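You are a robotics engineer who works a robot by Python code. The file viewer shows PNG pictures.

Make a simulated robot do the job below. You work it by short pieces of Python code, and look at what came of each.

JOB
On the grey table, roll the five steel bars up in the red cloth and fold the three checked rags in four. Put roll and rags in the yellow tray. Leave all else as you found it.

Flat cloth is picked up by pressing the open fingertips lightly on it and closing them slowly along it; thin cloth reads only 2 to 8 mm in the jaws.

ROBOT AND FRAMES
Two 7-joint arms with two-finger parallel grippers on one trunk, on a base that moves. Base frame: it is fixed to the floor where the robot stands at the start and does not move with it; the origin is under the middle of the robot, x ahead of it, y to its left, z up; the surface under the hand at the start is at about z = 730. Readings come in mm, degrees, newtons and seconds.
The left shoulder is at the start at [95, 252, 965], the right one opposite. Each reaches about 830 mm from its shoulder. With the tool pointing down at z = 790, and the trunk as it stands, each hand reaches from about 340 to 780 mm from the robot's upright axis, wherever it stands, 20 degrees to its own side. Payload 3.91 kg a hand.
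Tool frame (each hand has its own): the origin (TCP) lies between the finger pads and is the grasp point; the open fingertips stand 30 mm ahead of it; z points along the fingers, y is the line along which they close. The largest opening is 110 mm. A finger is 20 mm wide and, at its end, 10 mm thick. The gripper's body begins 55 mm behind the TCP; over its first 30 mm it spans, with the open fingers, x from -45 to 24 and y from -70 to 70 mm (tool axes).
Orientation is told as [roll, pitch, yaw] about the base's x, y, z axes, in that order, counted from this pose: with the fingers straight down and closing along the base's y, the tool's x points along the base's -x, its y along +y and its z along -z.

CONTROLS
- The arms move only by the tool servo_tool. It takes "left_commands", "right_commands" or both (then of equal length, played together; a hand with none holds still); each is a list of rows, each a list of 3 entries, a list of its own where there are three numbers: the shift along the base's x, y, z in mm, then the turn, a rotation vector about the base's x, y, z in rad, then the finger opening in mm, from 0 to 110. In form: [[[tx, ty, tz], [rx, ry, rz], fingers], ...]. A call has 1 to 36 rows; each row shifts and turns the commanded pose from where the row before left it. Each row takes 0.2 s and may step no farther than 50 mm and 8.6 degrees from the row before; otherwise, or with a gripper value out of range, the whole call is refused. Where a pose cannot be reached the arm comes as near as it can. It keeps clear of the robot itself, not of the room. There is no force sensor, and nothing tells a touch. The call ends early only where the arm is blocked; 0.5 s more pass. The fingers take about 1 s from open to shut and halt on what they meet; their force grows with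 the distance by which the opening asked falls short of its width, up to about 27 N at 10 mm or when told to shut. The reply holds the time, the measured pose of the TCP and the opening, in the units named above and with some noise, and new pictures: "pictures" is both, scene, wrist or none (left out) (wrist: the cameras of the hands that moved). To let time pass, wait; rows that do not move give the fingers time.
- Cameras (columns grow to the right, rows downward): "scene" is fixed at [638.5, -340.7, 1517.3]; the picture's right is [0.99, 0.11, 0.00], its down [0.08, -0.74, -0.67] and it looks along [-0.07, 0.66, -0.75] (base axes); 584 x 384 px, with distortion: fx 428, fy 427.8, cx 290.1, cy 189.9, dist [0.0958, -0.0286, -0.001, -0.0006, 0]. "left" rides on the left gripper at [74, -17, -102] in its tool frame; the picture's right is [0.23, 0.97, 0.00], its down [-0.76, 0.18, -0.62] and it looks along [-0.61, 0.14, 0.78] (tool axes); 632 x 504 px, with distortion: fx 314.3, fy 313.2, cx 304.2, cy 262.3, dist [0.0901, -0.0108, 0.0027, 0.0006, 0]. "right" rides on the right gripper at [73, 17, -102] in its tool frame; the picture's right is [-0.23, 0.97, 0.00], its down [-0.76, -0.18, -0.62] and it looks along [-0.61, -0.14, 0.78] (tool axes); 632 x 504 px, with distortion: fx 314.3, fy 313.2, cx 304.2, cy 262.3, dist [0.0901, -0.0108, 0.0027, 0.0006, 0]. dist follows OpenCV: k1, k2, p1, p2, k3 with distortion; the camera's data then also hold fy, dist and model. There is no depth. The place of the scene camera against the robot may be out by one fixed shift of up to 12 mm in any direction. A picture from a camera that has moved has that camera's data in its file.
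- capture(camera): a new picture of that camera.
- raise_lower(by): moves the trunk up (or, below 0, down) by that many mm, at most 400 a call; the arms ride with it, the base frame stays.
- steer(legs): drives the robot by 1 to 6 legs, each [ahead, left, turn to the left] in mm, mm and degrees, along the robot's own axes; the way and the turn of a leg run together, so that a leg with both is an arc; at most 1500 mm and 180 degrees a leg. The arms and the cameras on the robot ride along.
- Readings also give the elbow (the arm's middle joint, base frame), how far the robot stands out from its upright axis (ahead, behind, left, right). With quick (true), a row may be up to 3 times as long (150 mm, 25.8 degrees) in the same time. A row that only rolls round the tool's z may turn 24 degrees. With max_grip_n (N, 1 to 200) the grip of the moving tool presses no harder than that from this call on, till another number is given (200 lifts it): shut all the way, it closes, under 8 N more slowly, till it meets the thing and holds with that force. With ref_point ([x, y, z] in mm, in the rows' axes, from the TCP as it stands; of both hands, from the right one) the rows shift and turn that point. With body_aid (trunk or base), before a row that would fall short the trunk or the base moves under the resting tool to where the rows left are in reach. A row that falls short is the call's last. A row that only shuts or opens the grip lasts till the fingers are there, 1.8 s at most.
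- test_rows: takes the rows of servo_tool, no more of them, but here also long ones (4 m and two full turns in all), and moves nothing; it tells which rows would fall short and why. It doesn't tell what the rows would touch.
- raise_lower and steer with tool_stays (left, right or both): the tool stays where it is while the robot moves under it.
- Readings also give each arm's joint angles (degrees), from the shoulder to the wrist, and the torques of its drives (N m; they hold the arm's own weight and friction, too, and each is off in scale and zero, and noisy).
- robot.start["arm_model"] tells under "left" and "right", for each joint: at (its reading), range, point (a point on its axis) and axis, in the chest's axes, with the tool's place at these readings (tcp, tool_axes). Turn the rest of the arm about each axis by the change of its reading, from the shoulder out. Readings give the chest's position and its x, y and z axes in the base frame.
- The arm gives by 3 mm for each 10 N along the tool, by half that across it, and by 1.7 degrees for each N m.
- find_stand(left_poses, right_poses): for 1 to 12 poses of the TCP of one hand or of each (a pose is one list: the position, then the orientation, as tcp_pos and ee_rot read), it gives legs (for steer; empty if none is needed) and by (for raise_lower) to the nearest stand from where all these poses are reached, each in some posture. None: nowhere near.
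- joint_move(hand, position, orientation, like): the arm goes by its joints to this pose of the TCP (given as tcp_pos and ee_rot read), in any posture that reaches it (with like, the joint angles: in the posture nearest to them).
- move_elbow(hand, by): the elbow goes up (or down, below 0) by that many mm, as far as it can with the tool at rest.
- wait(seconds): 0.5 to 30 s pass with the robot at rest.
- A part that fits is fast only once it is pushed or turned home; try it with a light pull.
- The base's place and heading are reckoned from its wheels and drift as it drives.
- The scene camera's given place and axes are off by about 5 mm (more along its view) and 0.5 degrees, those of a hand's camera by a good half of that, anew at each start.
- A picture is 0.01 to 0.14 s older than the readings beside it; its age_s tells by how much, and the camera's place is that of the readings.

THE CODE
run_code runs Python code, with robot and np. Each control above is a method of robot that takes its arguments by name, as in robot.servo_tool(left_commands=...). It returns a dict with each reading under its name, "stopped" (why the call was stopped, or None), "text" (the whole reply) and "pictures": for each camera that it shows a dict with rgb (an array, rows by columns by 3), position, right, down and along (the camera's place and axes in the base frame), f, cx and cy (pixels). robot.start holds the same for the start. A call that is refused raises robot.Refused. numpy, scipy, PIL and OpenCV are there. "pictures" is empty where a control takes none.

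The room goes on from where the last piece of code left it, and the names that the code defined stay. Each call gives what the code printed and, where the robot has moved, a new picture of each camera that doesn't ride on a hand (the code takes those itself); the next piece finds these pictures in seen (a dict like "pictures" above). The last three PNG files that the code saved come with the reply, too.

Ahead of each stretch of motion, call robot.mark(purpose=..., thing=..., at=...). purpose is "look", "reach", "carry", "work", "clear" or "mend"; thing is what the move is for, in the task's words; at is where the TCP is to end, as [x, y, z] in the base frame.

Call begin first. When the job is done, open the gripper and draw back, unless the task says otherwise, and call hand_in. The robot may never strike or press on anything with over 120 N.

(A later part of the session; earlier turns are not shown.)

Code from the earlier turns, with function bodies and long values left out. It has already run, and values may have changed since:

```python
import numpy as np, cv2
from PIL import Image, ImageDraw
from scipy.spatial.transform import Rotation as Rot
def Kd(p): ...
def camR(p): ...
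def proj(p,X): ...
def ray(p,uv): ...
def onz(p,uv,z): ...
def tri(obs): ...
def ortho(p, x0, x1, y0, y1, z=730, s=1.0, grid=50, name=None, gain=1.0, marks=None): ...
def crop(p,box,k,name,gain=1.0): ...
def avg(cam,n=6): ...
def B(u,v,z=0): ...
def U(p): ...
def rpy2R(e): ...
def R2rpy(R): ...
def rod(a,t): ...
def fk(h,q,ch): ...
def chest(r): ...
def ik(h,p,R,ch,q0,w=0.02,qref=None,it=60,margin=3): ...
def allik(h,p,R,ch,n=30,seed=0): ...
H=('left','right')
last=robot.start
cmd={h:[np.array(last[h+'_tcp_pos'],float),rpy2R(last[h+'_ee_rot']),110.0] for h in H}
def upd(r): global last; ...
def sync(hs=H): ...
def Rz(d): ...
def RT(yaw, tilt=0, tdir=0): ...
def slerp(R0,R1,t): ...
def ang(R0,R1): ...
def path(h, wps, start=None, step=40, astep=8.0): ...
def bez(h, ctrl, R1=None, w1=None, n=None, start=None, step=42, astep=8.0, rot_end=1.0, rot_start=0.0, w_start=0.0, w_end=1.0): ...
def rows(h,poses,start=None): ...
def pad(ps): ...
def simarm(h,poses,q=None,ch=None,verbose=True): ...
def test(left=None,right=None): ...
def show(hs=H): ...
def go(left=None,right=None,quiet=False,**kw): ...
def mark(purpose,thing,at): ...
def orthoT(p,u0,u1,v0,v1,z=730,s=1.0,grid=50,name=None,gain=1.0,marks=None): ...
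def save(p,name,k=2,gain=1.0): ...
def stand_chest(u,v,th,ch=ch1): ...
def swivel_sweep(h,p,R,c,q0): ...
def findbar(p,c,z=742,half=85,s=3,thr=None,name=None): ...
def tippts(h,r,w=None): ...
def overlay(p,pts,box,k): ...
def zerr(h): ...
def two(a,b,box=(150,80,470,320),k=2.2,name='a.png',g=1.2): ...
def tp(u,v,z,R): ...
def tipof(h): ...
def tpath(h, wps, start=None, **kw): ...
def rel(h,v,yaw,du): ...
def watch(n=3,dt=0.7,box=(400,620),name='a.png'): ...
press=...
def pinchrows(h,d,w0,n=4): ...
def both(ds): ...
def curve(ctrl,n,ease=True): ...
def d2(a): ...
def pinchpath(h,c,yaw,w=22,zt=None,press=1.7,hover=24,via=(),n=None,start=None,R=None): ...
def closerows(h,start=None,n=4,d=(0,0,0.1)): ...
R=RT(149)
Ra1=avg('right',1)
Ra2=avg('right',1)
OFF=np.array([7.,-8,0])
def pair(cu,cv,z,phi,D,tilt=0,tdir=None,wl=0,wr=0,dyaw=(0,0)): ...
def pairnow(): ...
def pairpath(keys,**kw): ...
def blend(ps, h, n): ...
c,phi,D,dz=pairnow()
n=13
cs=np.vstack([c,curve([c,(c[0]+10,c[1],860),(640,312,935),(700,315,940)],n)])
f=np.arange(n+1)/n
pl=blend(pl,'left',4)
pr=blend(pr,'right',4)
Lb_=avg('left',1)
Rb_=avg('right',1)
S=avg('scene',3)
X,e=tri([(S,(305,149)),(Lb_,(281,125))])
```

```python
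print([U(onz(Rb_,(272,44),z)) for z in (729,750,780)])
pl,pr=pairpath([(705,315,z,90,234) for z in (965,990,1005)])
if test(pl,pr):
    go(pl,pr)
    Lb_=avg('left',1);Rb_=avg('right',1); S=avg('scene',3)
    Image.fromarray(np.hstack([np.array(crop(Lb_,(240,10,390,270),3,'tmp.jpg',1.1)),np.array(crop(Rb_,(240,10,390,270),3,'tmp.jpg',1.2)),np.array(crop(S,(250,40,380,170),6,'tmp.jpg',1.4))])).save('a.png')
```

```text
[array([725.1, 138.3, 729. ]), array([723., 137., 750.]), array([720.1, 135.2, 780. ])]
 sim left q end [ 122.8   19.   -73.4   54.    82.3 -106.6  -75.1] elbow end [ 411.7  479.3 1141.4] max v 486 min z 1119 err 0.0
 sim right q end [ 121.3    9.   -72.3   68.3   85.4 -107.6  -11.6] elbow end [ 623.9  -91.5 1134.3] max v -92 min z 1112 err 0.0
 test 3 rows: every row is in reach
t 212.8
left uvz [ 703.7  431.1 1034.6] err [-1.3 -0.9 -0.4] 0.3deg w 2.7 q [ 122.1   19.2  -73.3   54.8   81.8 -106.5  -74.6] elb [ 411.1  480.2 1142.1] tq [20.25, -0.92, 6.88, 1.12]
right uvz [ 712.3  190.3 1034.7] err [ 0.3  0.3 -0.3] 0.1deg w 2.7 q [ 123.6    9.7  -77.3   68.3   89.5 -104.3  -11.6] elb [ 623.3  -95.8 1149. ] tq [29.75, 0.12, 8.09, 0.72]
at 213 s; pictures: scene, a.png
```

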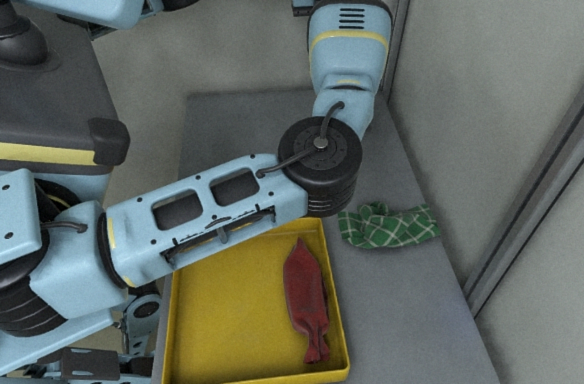

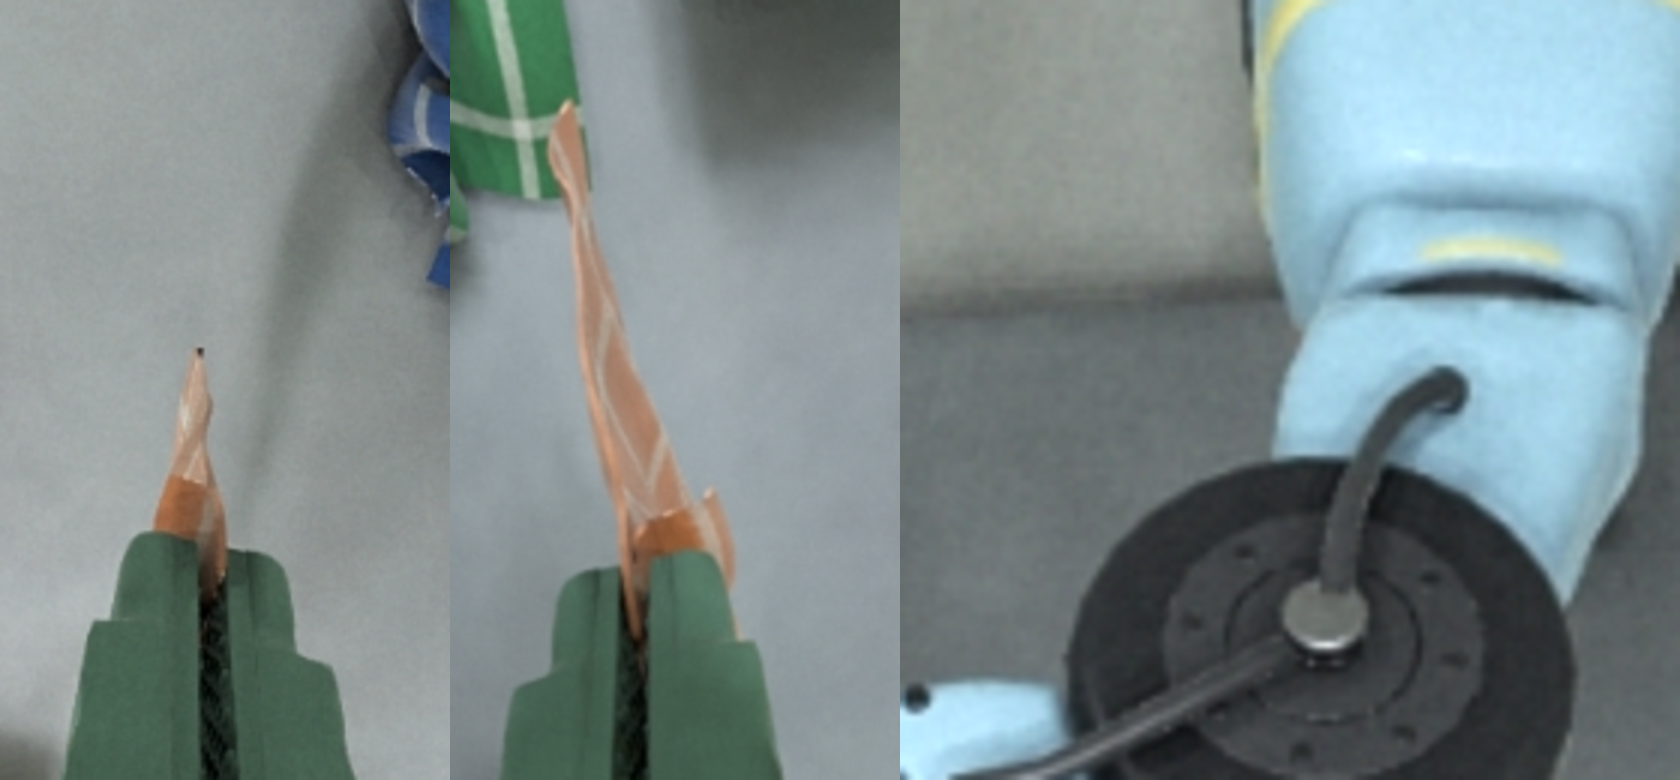

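```python
keys=[(722,322,995,93,234,6),(732,322,975,96,234,9),(722,322,950,96,234,8),(700,322,922,96,234,6),(672,322,893,96,234,4),(643,322,864,96,234,2),(614,322,835,96,234,0),(585,322,806,96,234,0),(556,322,779,96,234,0),(530,322,757,96,234,0),(508,322,742,96,234,0),(495,322,736,96,234,0)]
pl,pr=pairpath(keys)
test(pl,pr)
```

```text
sim left q end [ 88.7  55.4 -81.  111.9  68.4 -81.7 -46.7] elbow end [ 225.5  599.5 1011.4] max v 599 min z 1011 err 0.0
 sim right q end [ 97.3   8.7 -94.7  99.1  67.7 -85.8  15.6] elbow end [601.  -96.6 989.9] max v -92 min z 990 err 0.0
 test 12 rows: every row is in reach
at 214 s; pictures: scene
```

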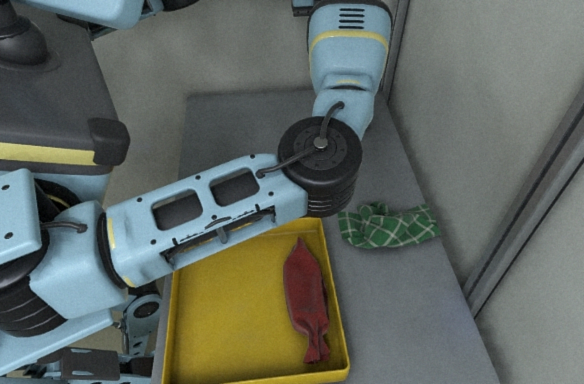

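```python
keys=[(k[0]+3,315)+k[2:] for k in keys]
pl,pr=pairpath(keys)
if test(pl,pr):
    go(pl,pr)
    La=avg('left',1);Ra=avg('right',1); S=avg('scene',3)
    two(La,Ra,box=(0,0,632,350),k=1.25,name='a.png',g=1.1)
    a=orthoT(Ra,440,780,120,320,z=731,s=3,grid=20,gain=1.2);b=orthoT(La,440,780,320,500,z=731,s=3,grid=20,gain=1.1); Image.fromarray(np.vstack([b,a])).save('b.png')
    crop(S,(200,90,400,240),5,'c.png',1.3)
```

```text
sim left q end [ 88.9  54.3 -81.1 111.9  68.2 -82.1 -45.7] elbow end [ 231.   597.1 1009.5] max v 597 min z 1010 err 0.0
 sim right q end [ 97.2  10.  -94.6 100.2  67.6 -85.9  15.4] elbow end [ 602.9 -103.9  989.6] max v -99 min z 990 err 0.0
 test 12 rows: every row is in reach
t 216.8
left uvz [484.9 430.8 766.7] err [-0.9 -0.5  0.7] 0.2deg w 2.7 q [ 90.5  54.7 -82.4 112.4  69.  -81.7 -45.3] elb [ 231.8  599.4 1011.2] tq [11.38, 2.38, 7.45, 1.73]
right uvz [518.4 191.7 769.5] err [1.2 1.  3.5] 0.6deg w 3.0 q [ 98.6   9.9 -94.9 100.8  68.1 -85.9  16. ] elb [ 605.6 -102.6  992.9] tq [16.87, -2.88, 5.77, 1.6]
at 217 s; pictures: scene, a.png, b.png, c.png
```

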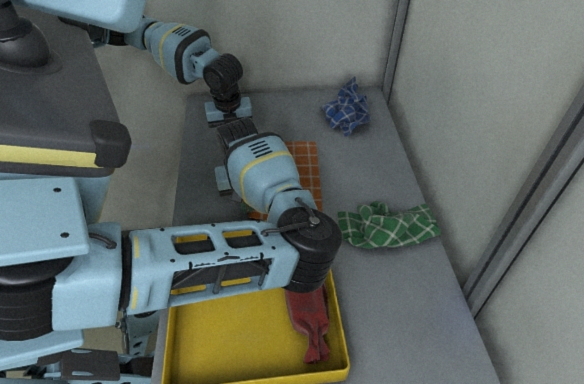

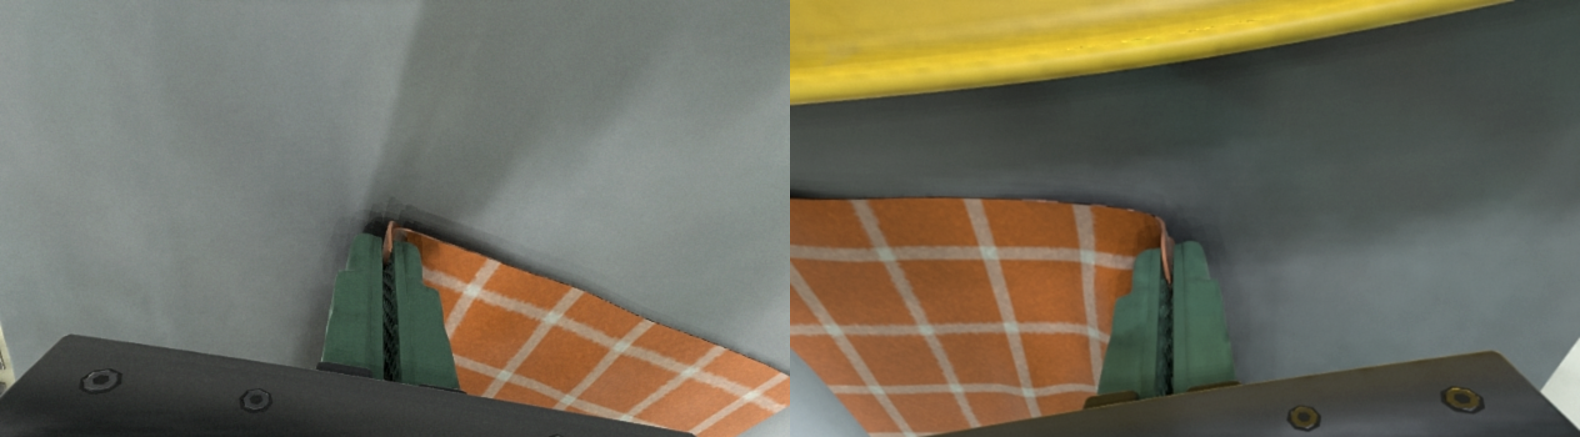

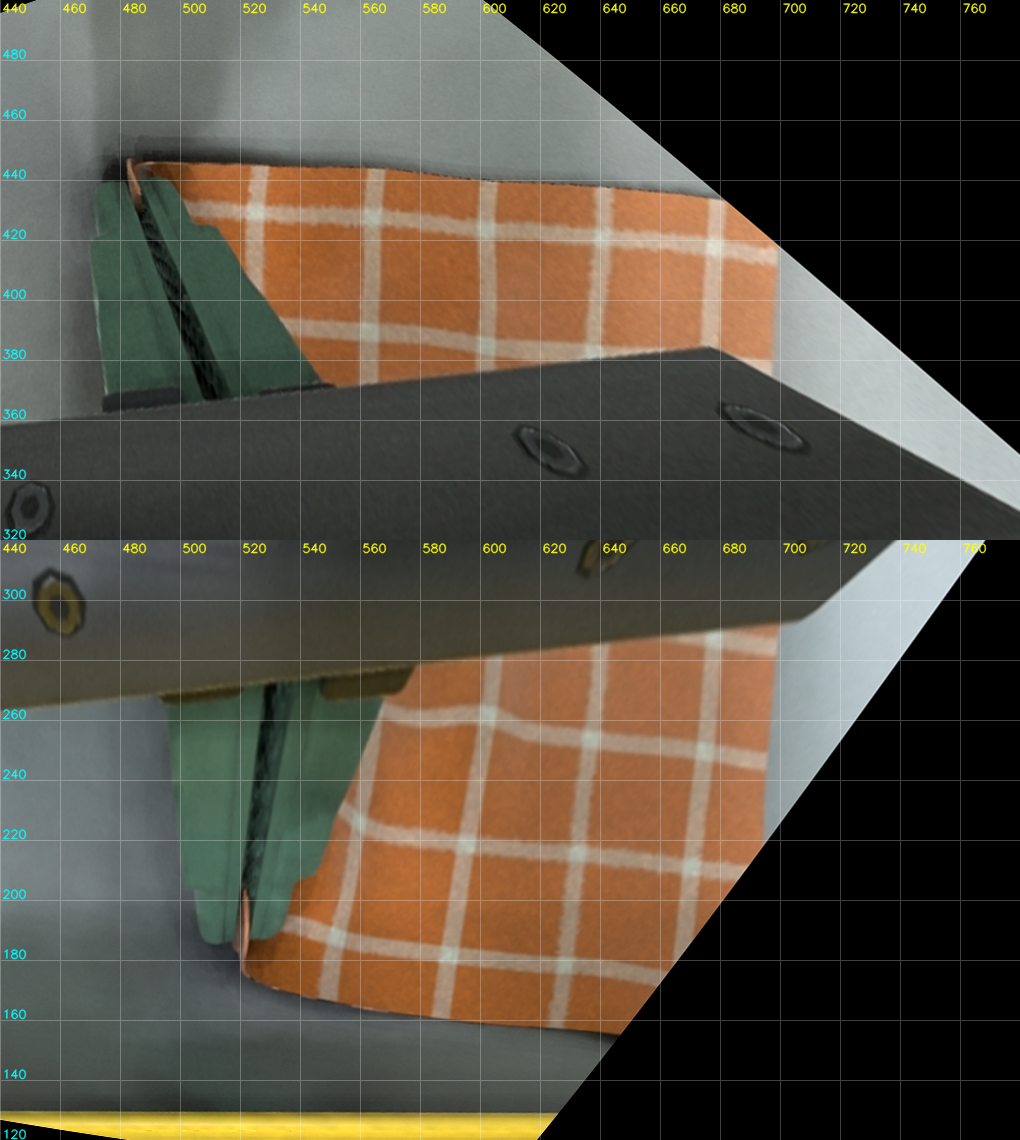

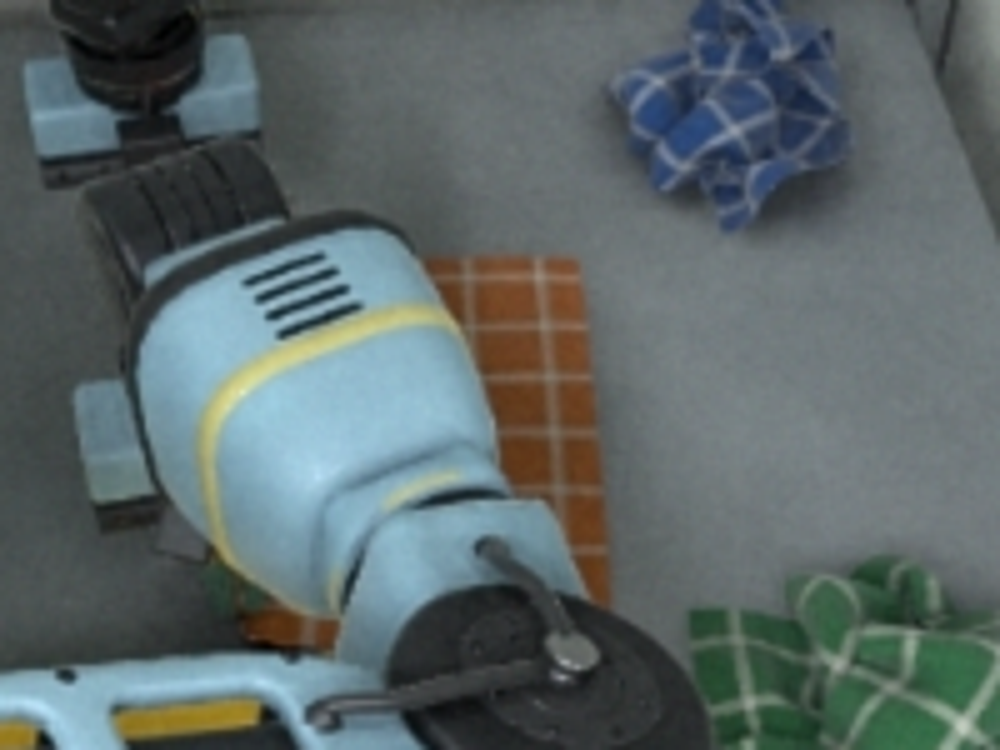

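```python
l0=cmd['left'][0].copy(); r0=cmd['right'][0].copy()
pl=path('left',[(l0+B(-6,-1,1),None,36,2),(l0+B(-6,-1,35),None,44,2),(B(560,425,850),RT(-93),70,3)])
pr=path('right',[(r0+B(-10,0,4),None,36,2),(r0+B(-10,0,38),None,44,2),(B(560,190,850),RT(87),70,3)])
if test(pl,pr):
    mark('reach','middle line of the orange rag',B(560,425,758)); go(pl,pr)
    La=avg('left',1);Ra=avg('right',1); S=avg('scene',3)
    two(La,Ra,box=(0,0,632,350),k=1.25,name='a.png',g=1.1)
    a=orthoT(Ra,400,740,120,330,z=730,s=3,grid=20,gain=1.2);b=orthoT(La,400,740,290,480,z=730,s=3,grid=20,gain=1.1); Image.fromarray(np.vstack([b,a])).save('b.png')
```

```text
sim left q end [101.3  45.3 -78.5 101.8  77.7 -91.3 -57.4] elbow end [ 293.3  580.2 1039.6] max v 604 min z 1012 err 0.0
 sim right q end [105.2  12.4 -87.  100.3  76.8 -92.4  19.8] elbow end [ 620.6 -112.5 1034.2] max v -100 min z 991 err 0.1
 test 7 rows: every row is in reach
t 218.8
left uvz [559.5 424.4 849.6] err [-0.5 -0.6 -0.4] 0.2deg w 69.9 q [101.6  45.5 -78.9 102.   78.1 -91.  -57.4] elb [ 293.4  581.3 1040. ] tq [14.79, 1.49, 8.93, 1.45]
right uvz [560.7 189.7 849.8] err [ 0.7 -0.3 -0.2] 0.1deg w 69.9 q [104.8  12.4 -86.4 100.3  76.4 -93.   19.6] elb [ 619.9 -112.6 1031.1] tq [22.8, -1.24, 9.0, 1.57]
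at 219 s; pictures: scene, a.png, b.png
```

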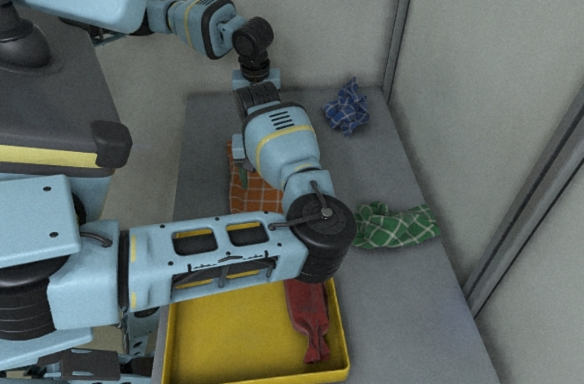

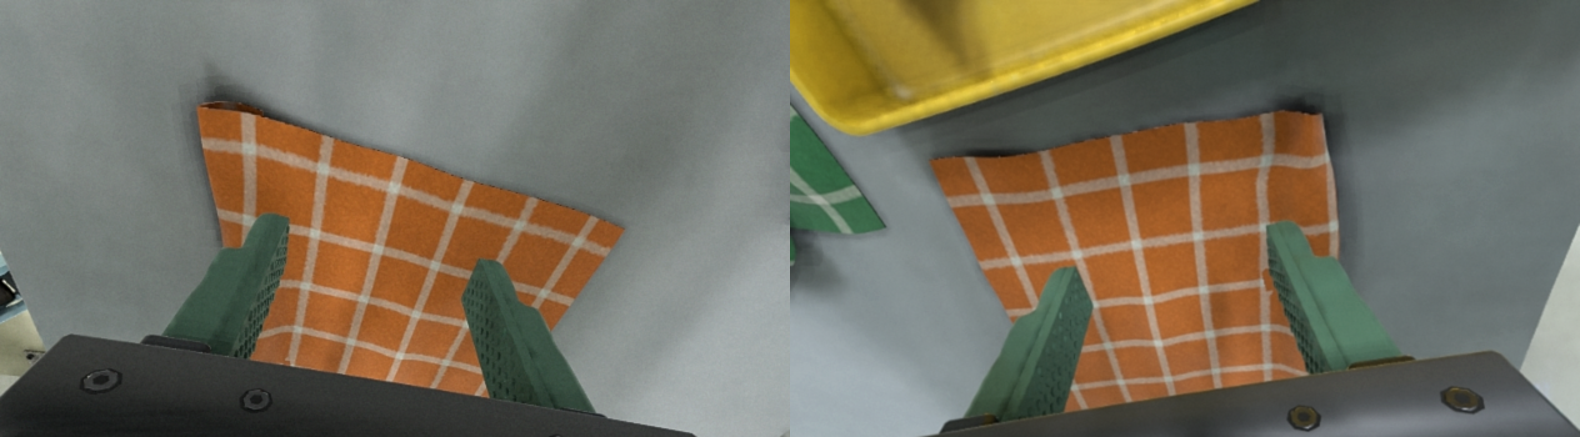

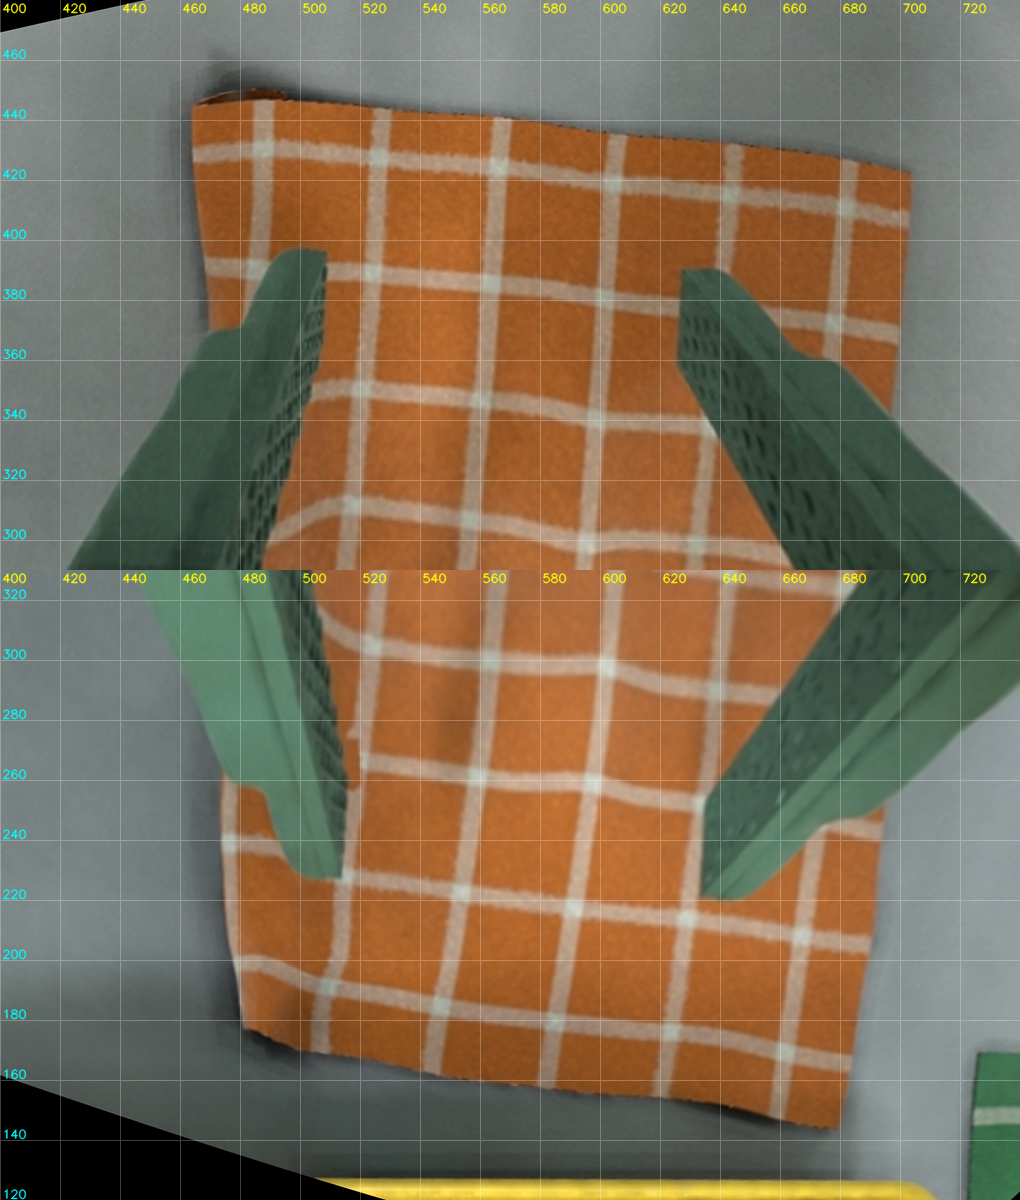

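```python
pl=pinchpath('left',(567.3,426),-96,64,zt=760.2,n=3)
pr=pinchpath('right',(547.5,176),84,64,zt=759.3,n=3)
if test(pl,pr):
    go(pl,pr); press(H)
    La1=avg('left',1);Ra1=avg('right',1)
    def slowclose(h,n=10):
        p,R,w=cmd[h]
        return [(p+[0,0,0.6*(1 if i%2 else -1)*0],R,w*(1-(i+1)/n)) for i in range(n)]+[(p,R,0)]
    e=B(*d2(84),0)
    go(closerows('left',n=8,d=e*-0.1+B(*d2(-6),0)*10),closerows('right',n=8,d=e*0.1+B(*d2(-6),0)*10))
    La2=avg('left',1);Ra2=avg('right',1)
    two(La1,Ra1,box=(100,80,530,330),k=1.8,name='a.png',g=1.2);two(La2,Ra2,box=(100,80,530,330),k=1.8,name='b.png',g=1.2)
```

```text
sim left q end [ 94.4  42.2 -83.1  94.2  71.1 -81.6 -63.1] elbow end [ 297.8  566.4 1002.9] max v 578 min z 1003 err 0.1
 sim right q end [ 96.6  13.6 -93.   99.   67.1 -85.5  22.3] elbow end [ 606.9 -124.8  983.3] max v -118 min z 983 err 0.1
 test 7 rows: every row is in reach
t 221.0
left uvz [567.1 425.1 759.8] err [-0.2 -0.9  1.3] 0.2deg w 64.2 q [ 93.9  42.1 -82.4  94.3  70.7 -82.2 -63.2] elb [ 297.6  566.  1001.1] tq [13.58, 0.98, 6.51, 1.55]
right uvz [548.3 176.2 760.1] err [0.8 0.2 2.5] 0.2deg w 63.6 q [ 96.9  13.5 -92.9  98.7  67.8 -85.6  22. ] elb [ 607.4 -124.3  984.8] tq [19.11, -1.02, 6.71, 1.75]
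t 223.3
left uvz [575.9 424.1 760.1] err [-1.3 -0.7  1.6] 0.3deg w 12.9 q [ 94.1  40.7 -82.1  92.2  71.  -82.2 -64.2] elb [ 304.1  561.5 1000.1] tq [13.75, 1.73, 7.12, 1.36]
right uvz [556.7 176.  760.2] err [-0.8  1.   2.6] 0.3deg w 3.0 q [ 97.   14.1 -92.5  97.9  68.  -85.1  20.4] elb [ 607.9 -127.5  986. ] tq [19.62, -0.89, 6.83, 1.09]
at 223 s; pictures: scene, a.png, b.png
```

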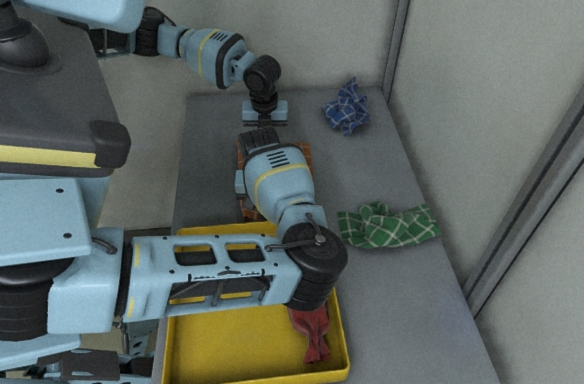

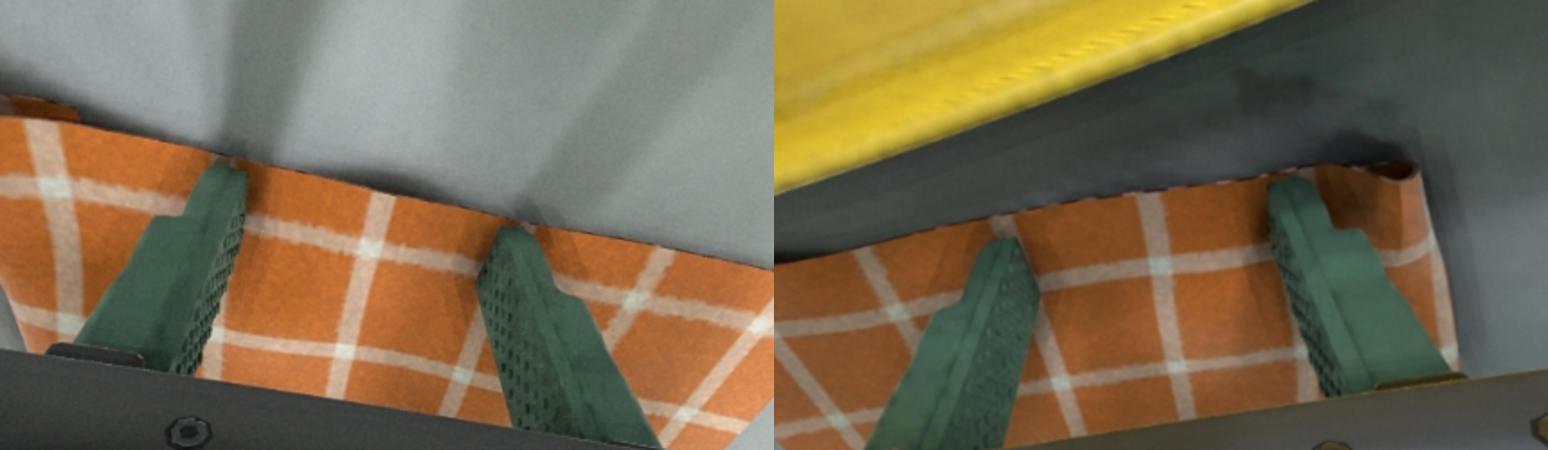

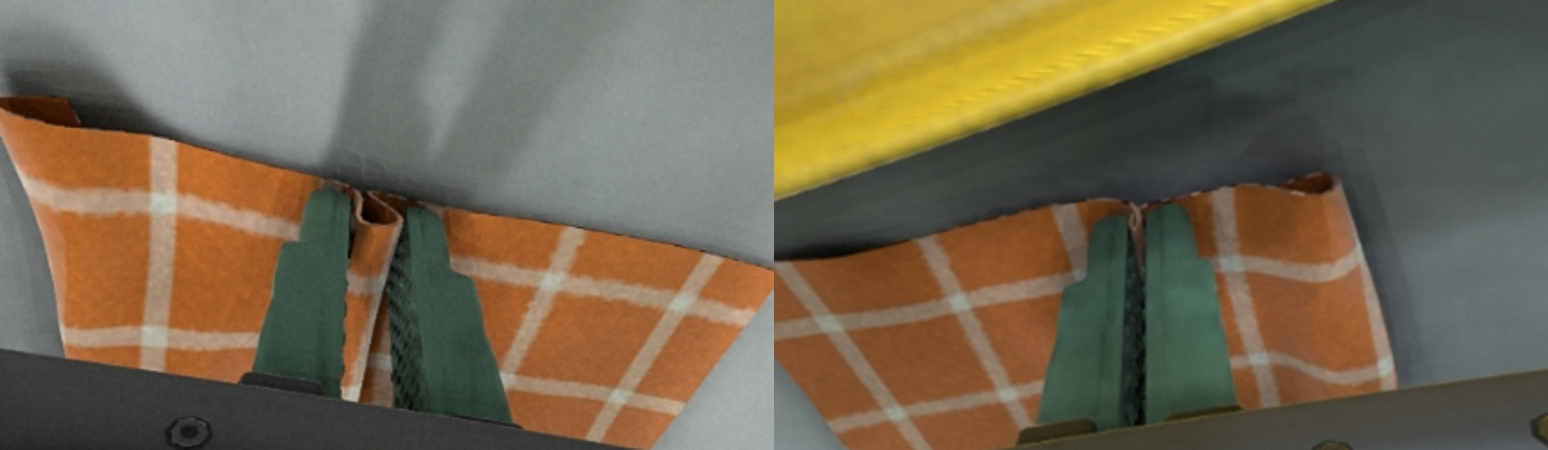

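```python
c,phi,D,dz=pairnow(); print(c,phi,D,dz)
keys=[(c[0],c[1],c[2],phi,D)]+[(c[0]+du,c[1]+dv,z,phi+k,D) for du,dv,z,k in [(0,0,750,0),(0,2,780,0),(0,4,810,1),(-6,6,838,2),(-12,8,862,3),(-14,10,880,4)]]
pl,pr=pairpath(keys); pl=blend(pl,'left',3);pr=blend(pr,'right',3)
if test(pl,pr):
    mark('work','orange rag',pl[-1][0]); go(pl,pr)
    La=avg('left',1);Ra=avg('right',1); S=avg('scene',2)
    two(La,Ra,box=(200,30,430,290),k=3.2,name='a.png',g=1.2)
```

```text
[563.8 304.  728. ] 83.68033514404078 243.27944782780597 0.900000000000091
 sim left q end [106.1  47.2 -74.9 103.5  82.9 -97.5 -57. ] elbow end [ 288.6  587.4 1063.9] max v 587 min z 1009 err 0.0
 sim right q end [109.6  12.7 -82.  103.9  82.6 -97.9  21.8] elbow end [ 625.6 -112.8 1061.6] max v -113 min z 996 err 0.0
 test 6 rows: every row is in reach
t 225.0
left uvz [553.7 435.2 910.5] err [-1.1 -0.3  0.5] 0.2deg w 3.0 q [106.3  47.4 -75.2 104.   82.9 -97.4 -56.6] elb [ 288.6  588.  1065. ] tq [14.54, 0.57, 8.99, 0.22]
right uvz [552.3 184.3 910.6] err [ 0.4 -0.1  0.6] 0.3deg w 2.7 q [109.8  12.7 -82.1 103.9  82.6 -97.9  22.1] elb [ 625.9 -112.8 1062.8] tq [22.92, -1.4, 8.71, 0.58]
at 225 s; pictures: scene, a.png
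```

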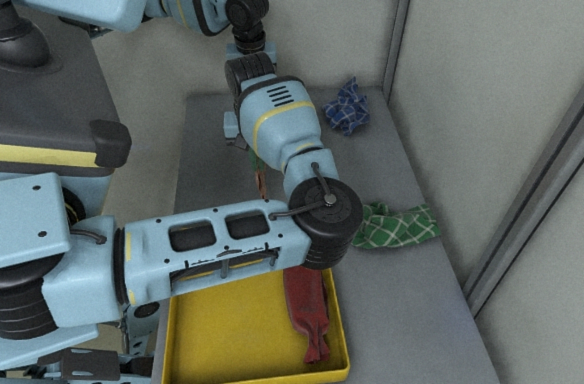

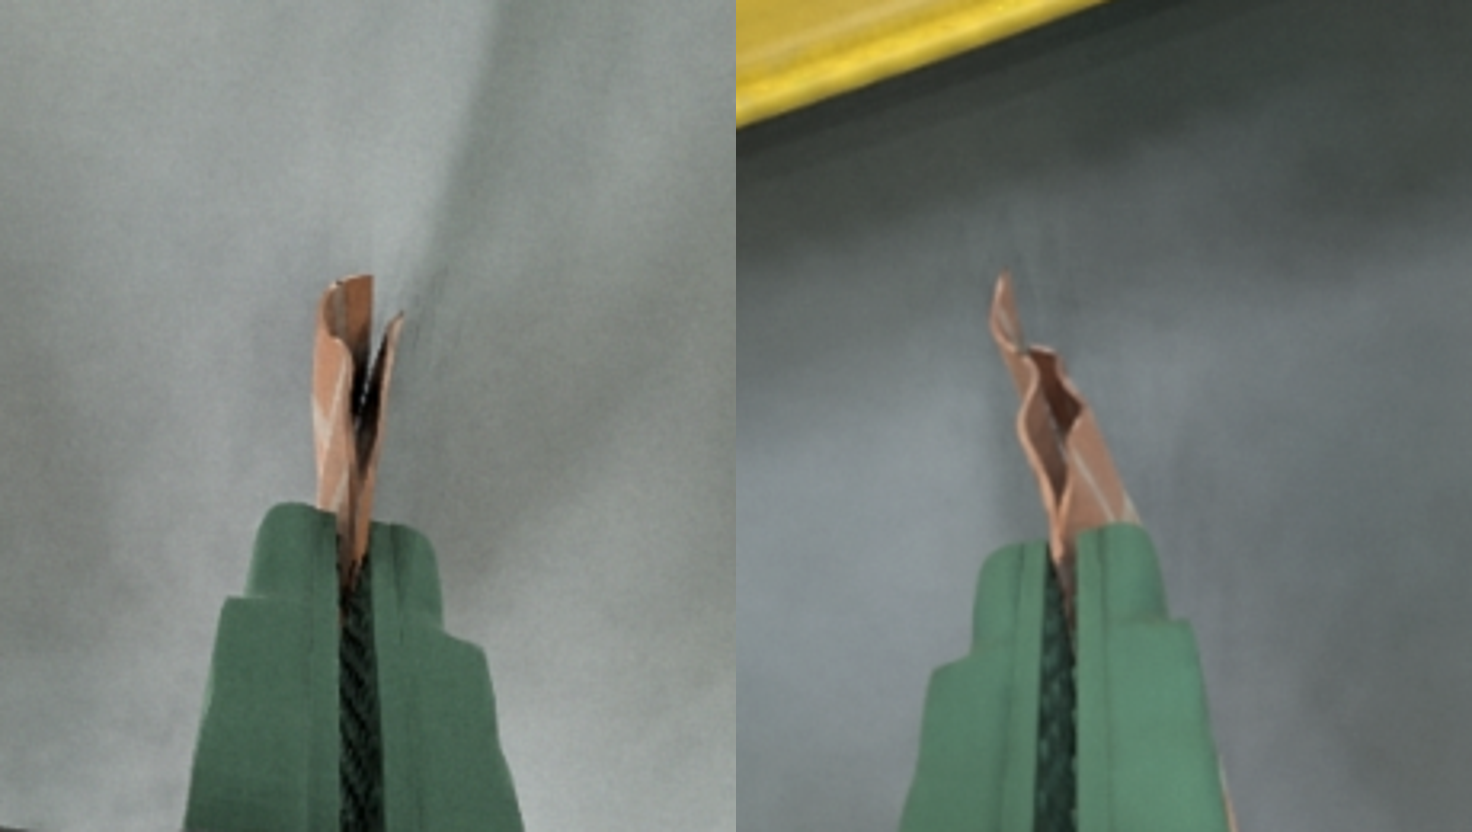

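```python
La=avg('left',2);Ra=avg('right',2); S=avg('scene',4)
Image.fromarray(np.hstack([np.array(crop(La,(270,90,360,210),7,'tmp.jpg',1.2)),np.array(crop(Ra,(255,90,345,210),7,'tmp.jpg',1.3)),np.array(crop(S,(235,135,285,205),12,'tmp.jpg',1.5))])).save('a.png')
```

```text
at 226 s; pictures: a.png
```

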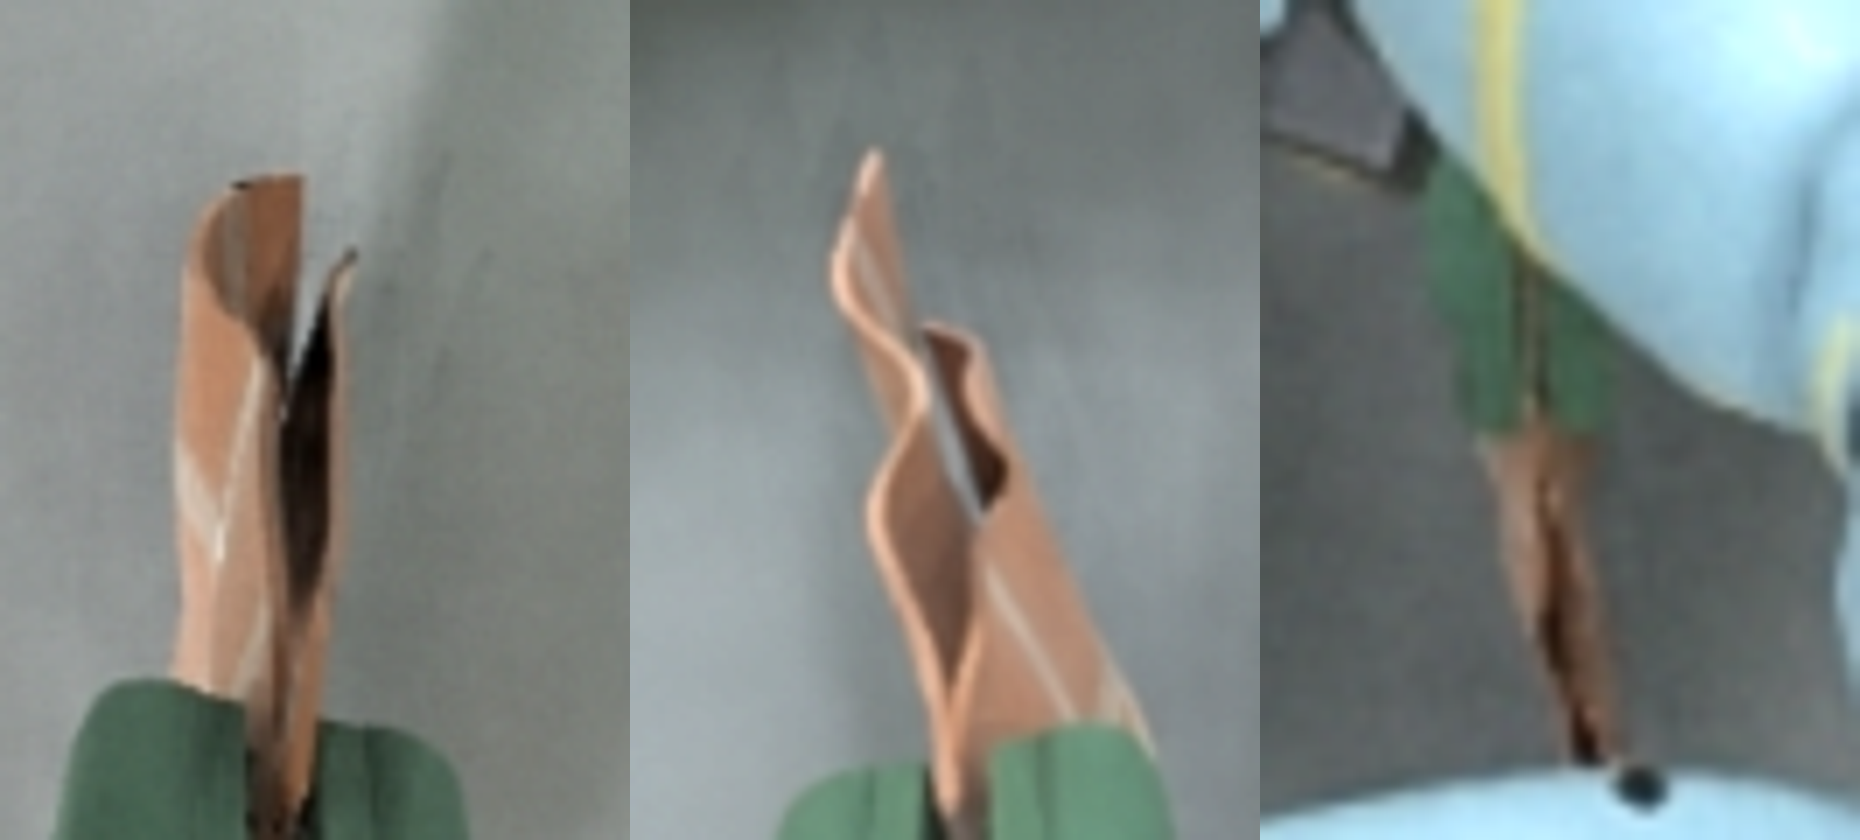

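```python
import inspect
print(pairnow(), tipof('left'), tipof('right'))
ps=avg('scene',3); pl=avg('left',2); pr=avg('right',2)
from PIL import Image
Image.fromarray(ps['rgb'].astype(np.uint8)).resize((1168,768),Image.LANCZOS).save('s.png')
Image.fromarray(pl['rgb'].astype(np.uint8)).resize((1264,1008),Image.LANCZOS).save('l.png')
Image.fromarray(pr['rgb'].astype(np.uint8)).resize((1264,1008),Image.LANCZOS).save('r.png')
```

```text
(array([549.8, 314. , 880. ]), np.float64(87.68033514404084), np.float64(243.27944782780594), np.float64(0.0)) [554.8 435.5 880. ] [551.9 184.4 880. ]
at 226 s; pictures: s.png, l.png, r.png
```

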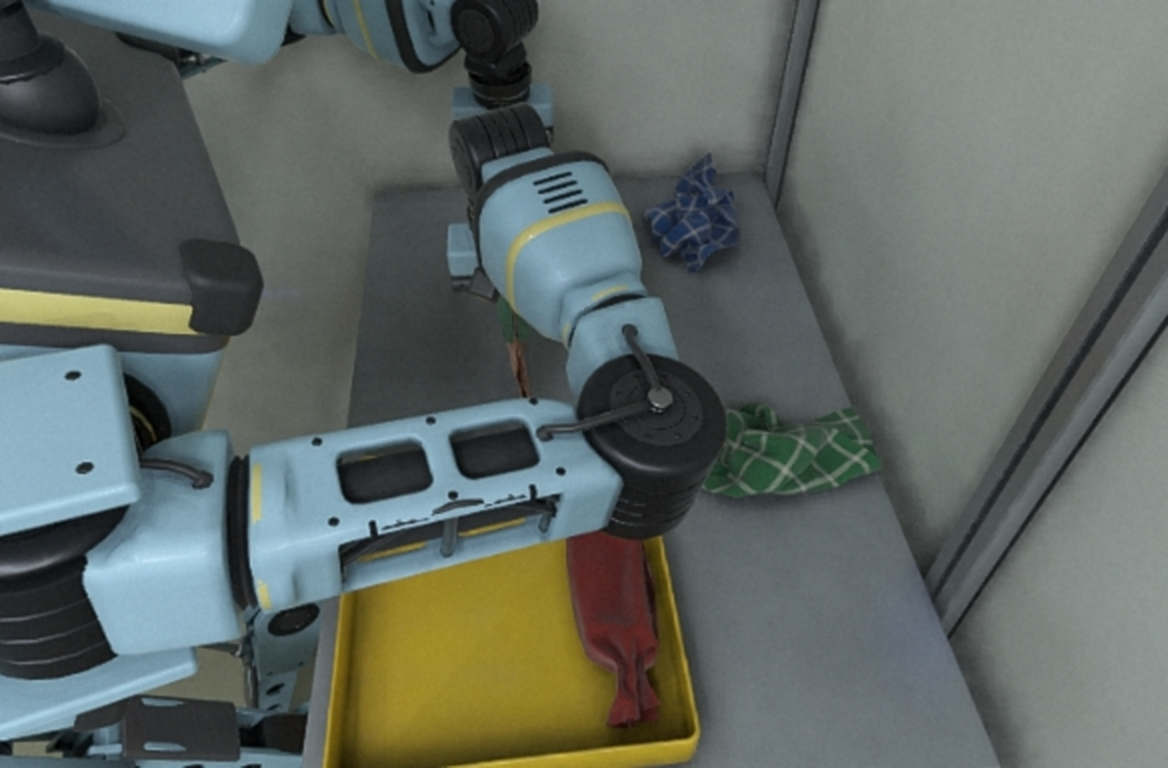

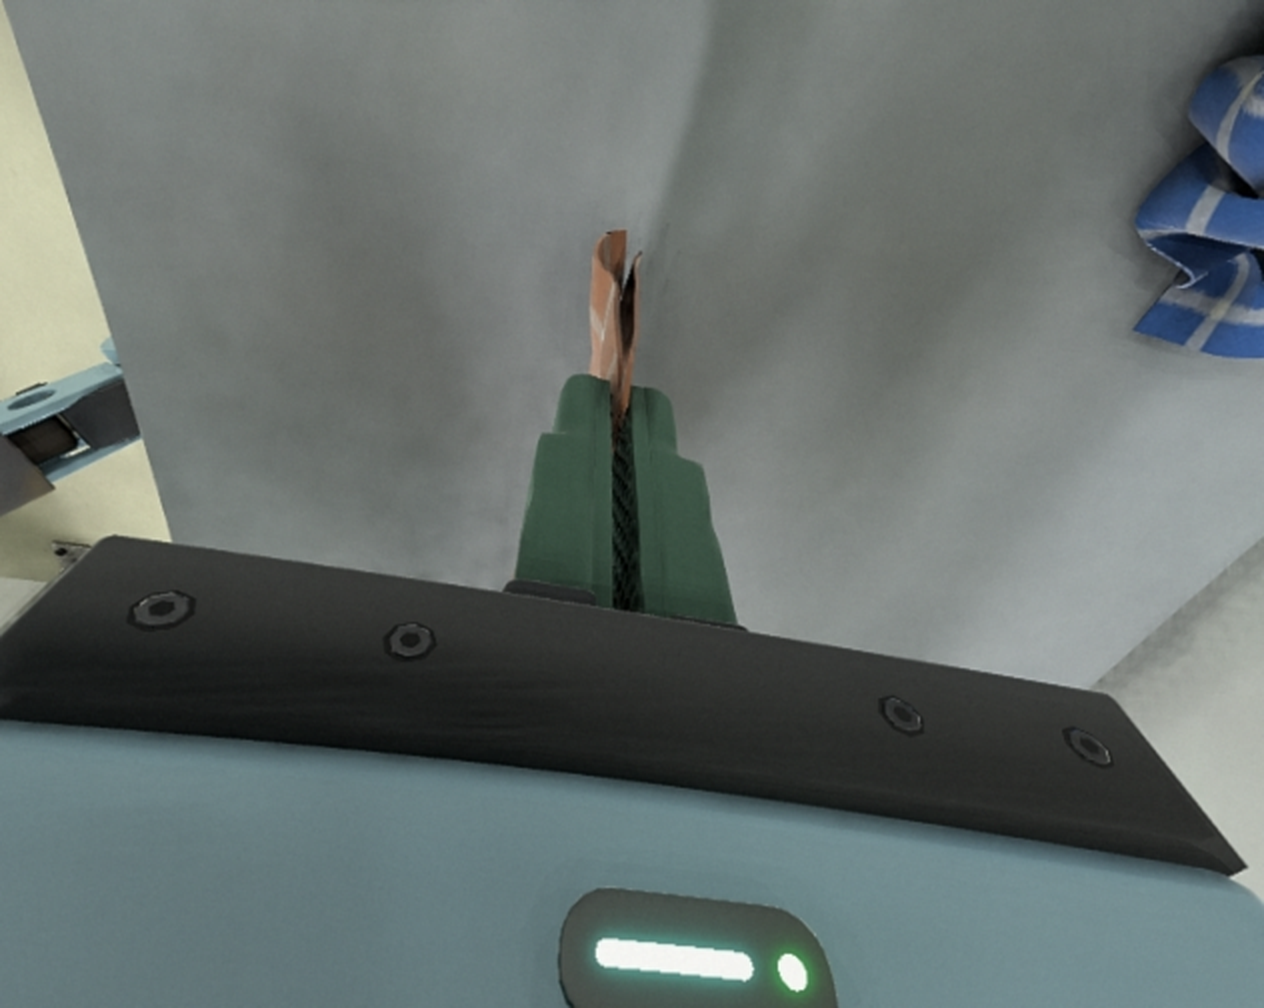

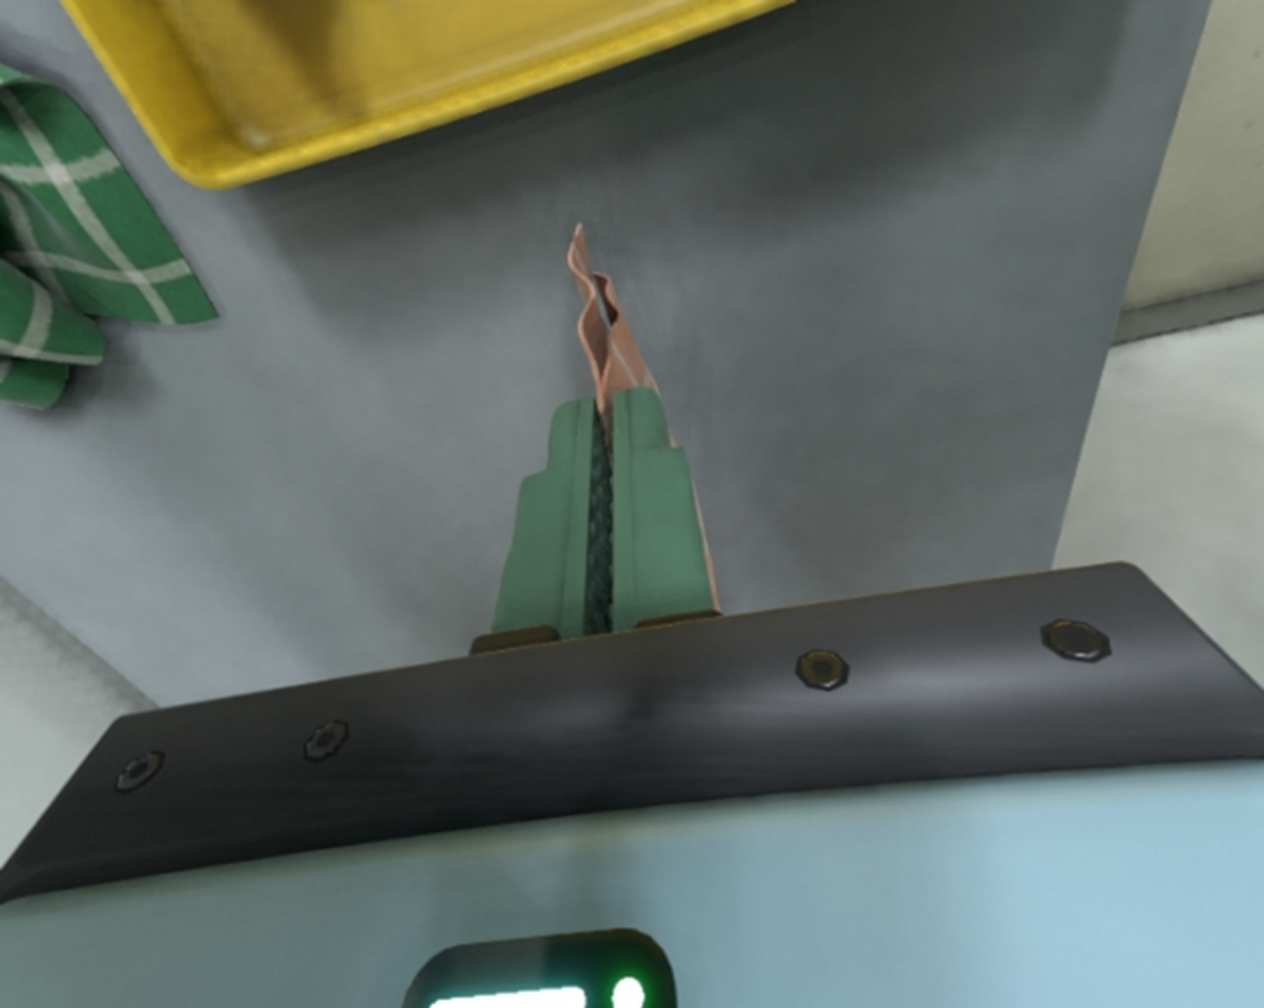

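```python
pl=avg('left',4); pr=avg('right',4)
two(pl,pr,box=(270,100,350,220),k=8,name='a.png',g=1.3)
for h,p in (('left',pl),('right',pr)):
    print(h,U(p['position']).round(0))
    t=tipof(h)
    for dz in (0,60,90,116,136):
        for dv in (15,):
            q=t+np.array([0,dv if h=='left' else -dv,-dz])
            print(dz,np.round(proj(p,B(*q)),1))
print(last['left'].keys() if isinstance(last,dict) and 'left' in last else type(last))
```

```text
left [ 539.  509. 1013.]
0 [313.8 184.5]
60 [311.6 141.1]
90 [310.9 126.4]
116 [310.3 116. ]
136 [310.  109.2]
right [ 533.  112. 1012.]
0 [297.7 184.5]
60 [299.4 140.7]
90 [299.9 125.8]
116 [300.3 115.3]
136 [300.6 108.4]
<class 'dict'>
at 226 s; pictures: a.png
```

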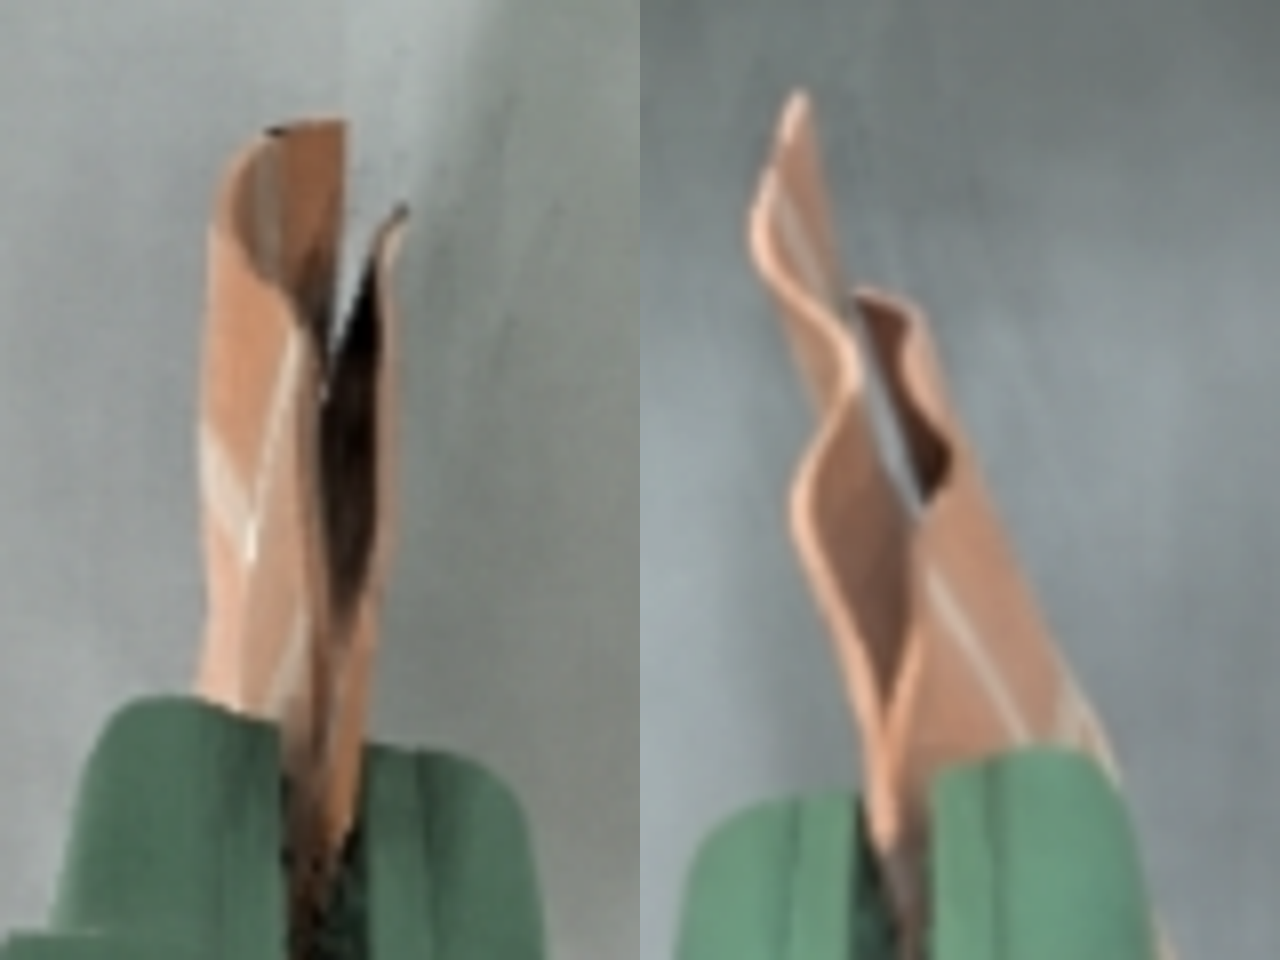

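```python
pl0,pr0=pl,pr; tl0,tr0=tipof('left'),tipof('right')
c,phi,D,_=pairnow()
keys=[(c[0]+(640-c[0])*f,c[1],880-8*f,phi,D,35*f) for f in np.linspace(0,1,7)]
L,Rr=pairpath(keys); L=blend(L,'left',4); Rr=blend(Rr,'right',4)
ok=test(L,Rr)
if ok:
    mark('work','orange rag, first fold',L[-1][0])
    go(L,Rr)
    pl=avg('left',4); pr=avg('right',4)
    two(pl,pr,box=(120,40,500,320),k=2.2,name='a.png',g=1.2)
```

```text
sim left q end [ 97.1  52.3 -72.7 110.4  57.  -65.6 -52.4] elbow end [ 253.9  598.1 1035.6] max v 598 min z 1036 err 0.0
 sim right q end [ 116.2   10.   -97.5  106.7   54.4 -100.2   28. ] elbow end [ 625.6  -96.3 1091.5] max v -96 min z 1069 err 0.0
 test 6 rows: every row is in reach
t 227.9
left uvz [626.5 435.3 896.5] err [-1.2 -0.9 -0.1] 0.3deg w 3.0 q [ 96.6  52.2 -71.9 110.7  57.  -66.4 -52.4] elb [ 254.1  598.1 1033.1] tq [14.21, 2.05, 9.39, 1.22]
right uvz [625.2 185.5 896.3] err [ 0.4  0.4 -0.3] 0.2deg w 2.7 q [116.7  10.  -97.8 106.7  54.8 -99.8  28.1] elb [ 626.3  -96.5 1092.9] tq [24.28, -0.92, 7.76, -0.41]
at 228 s; pictures: scene, a.png
```

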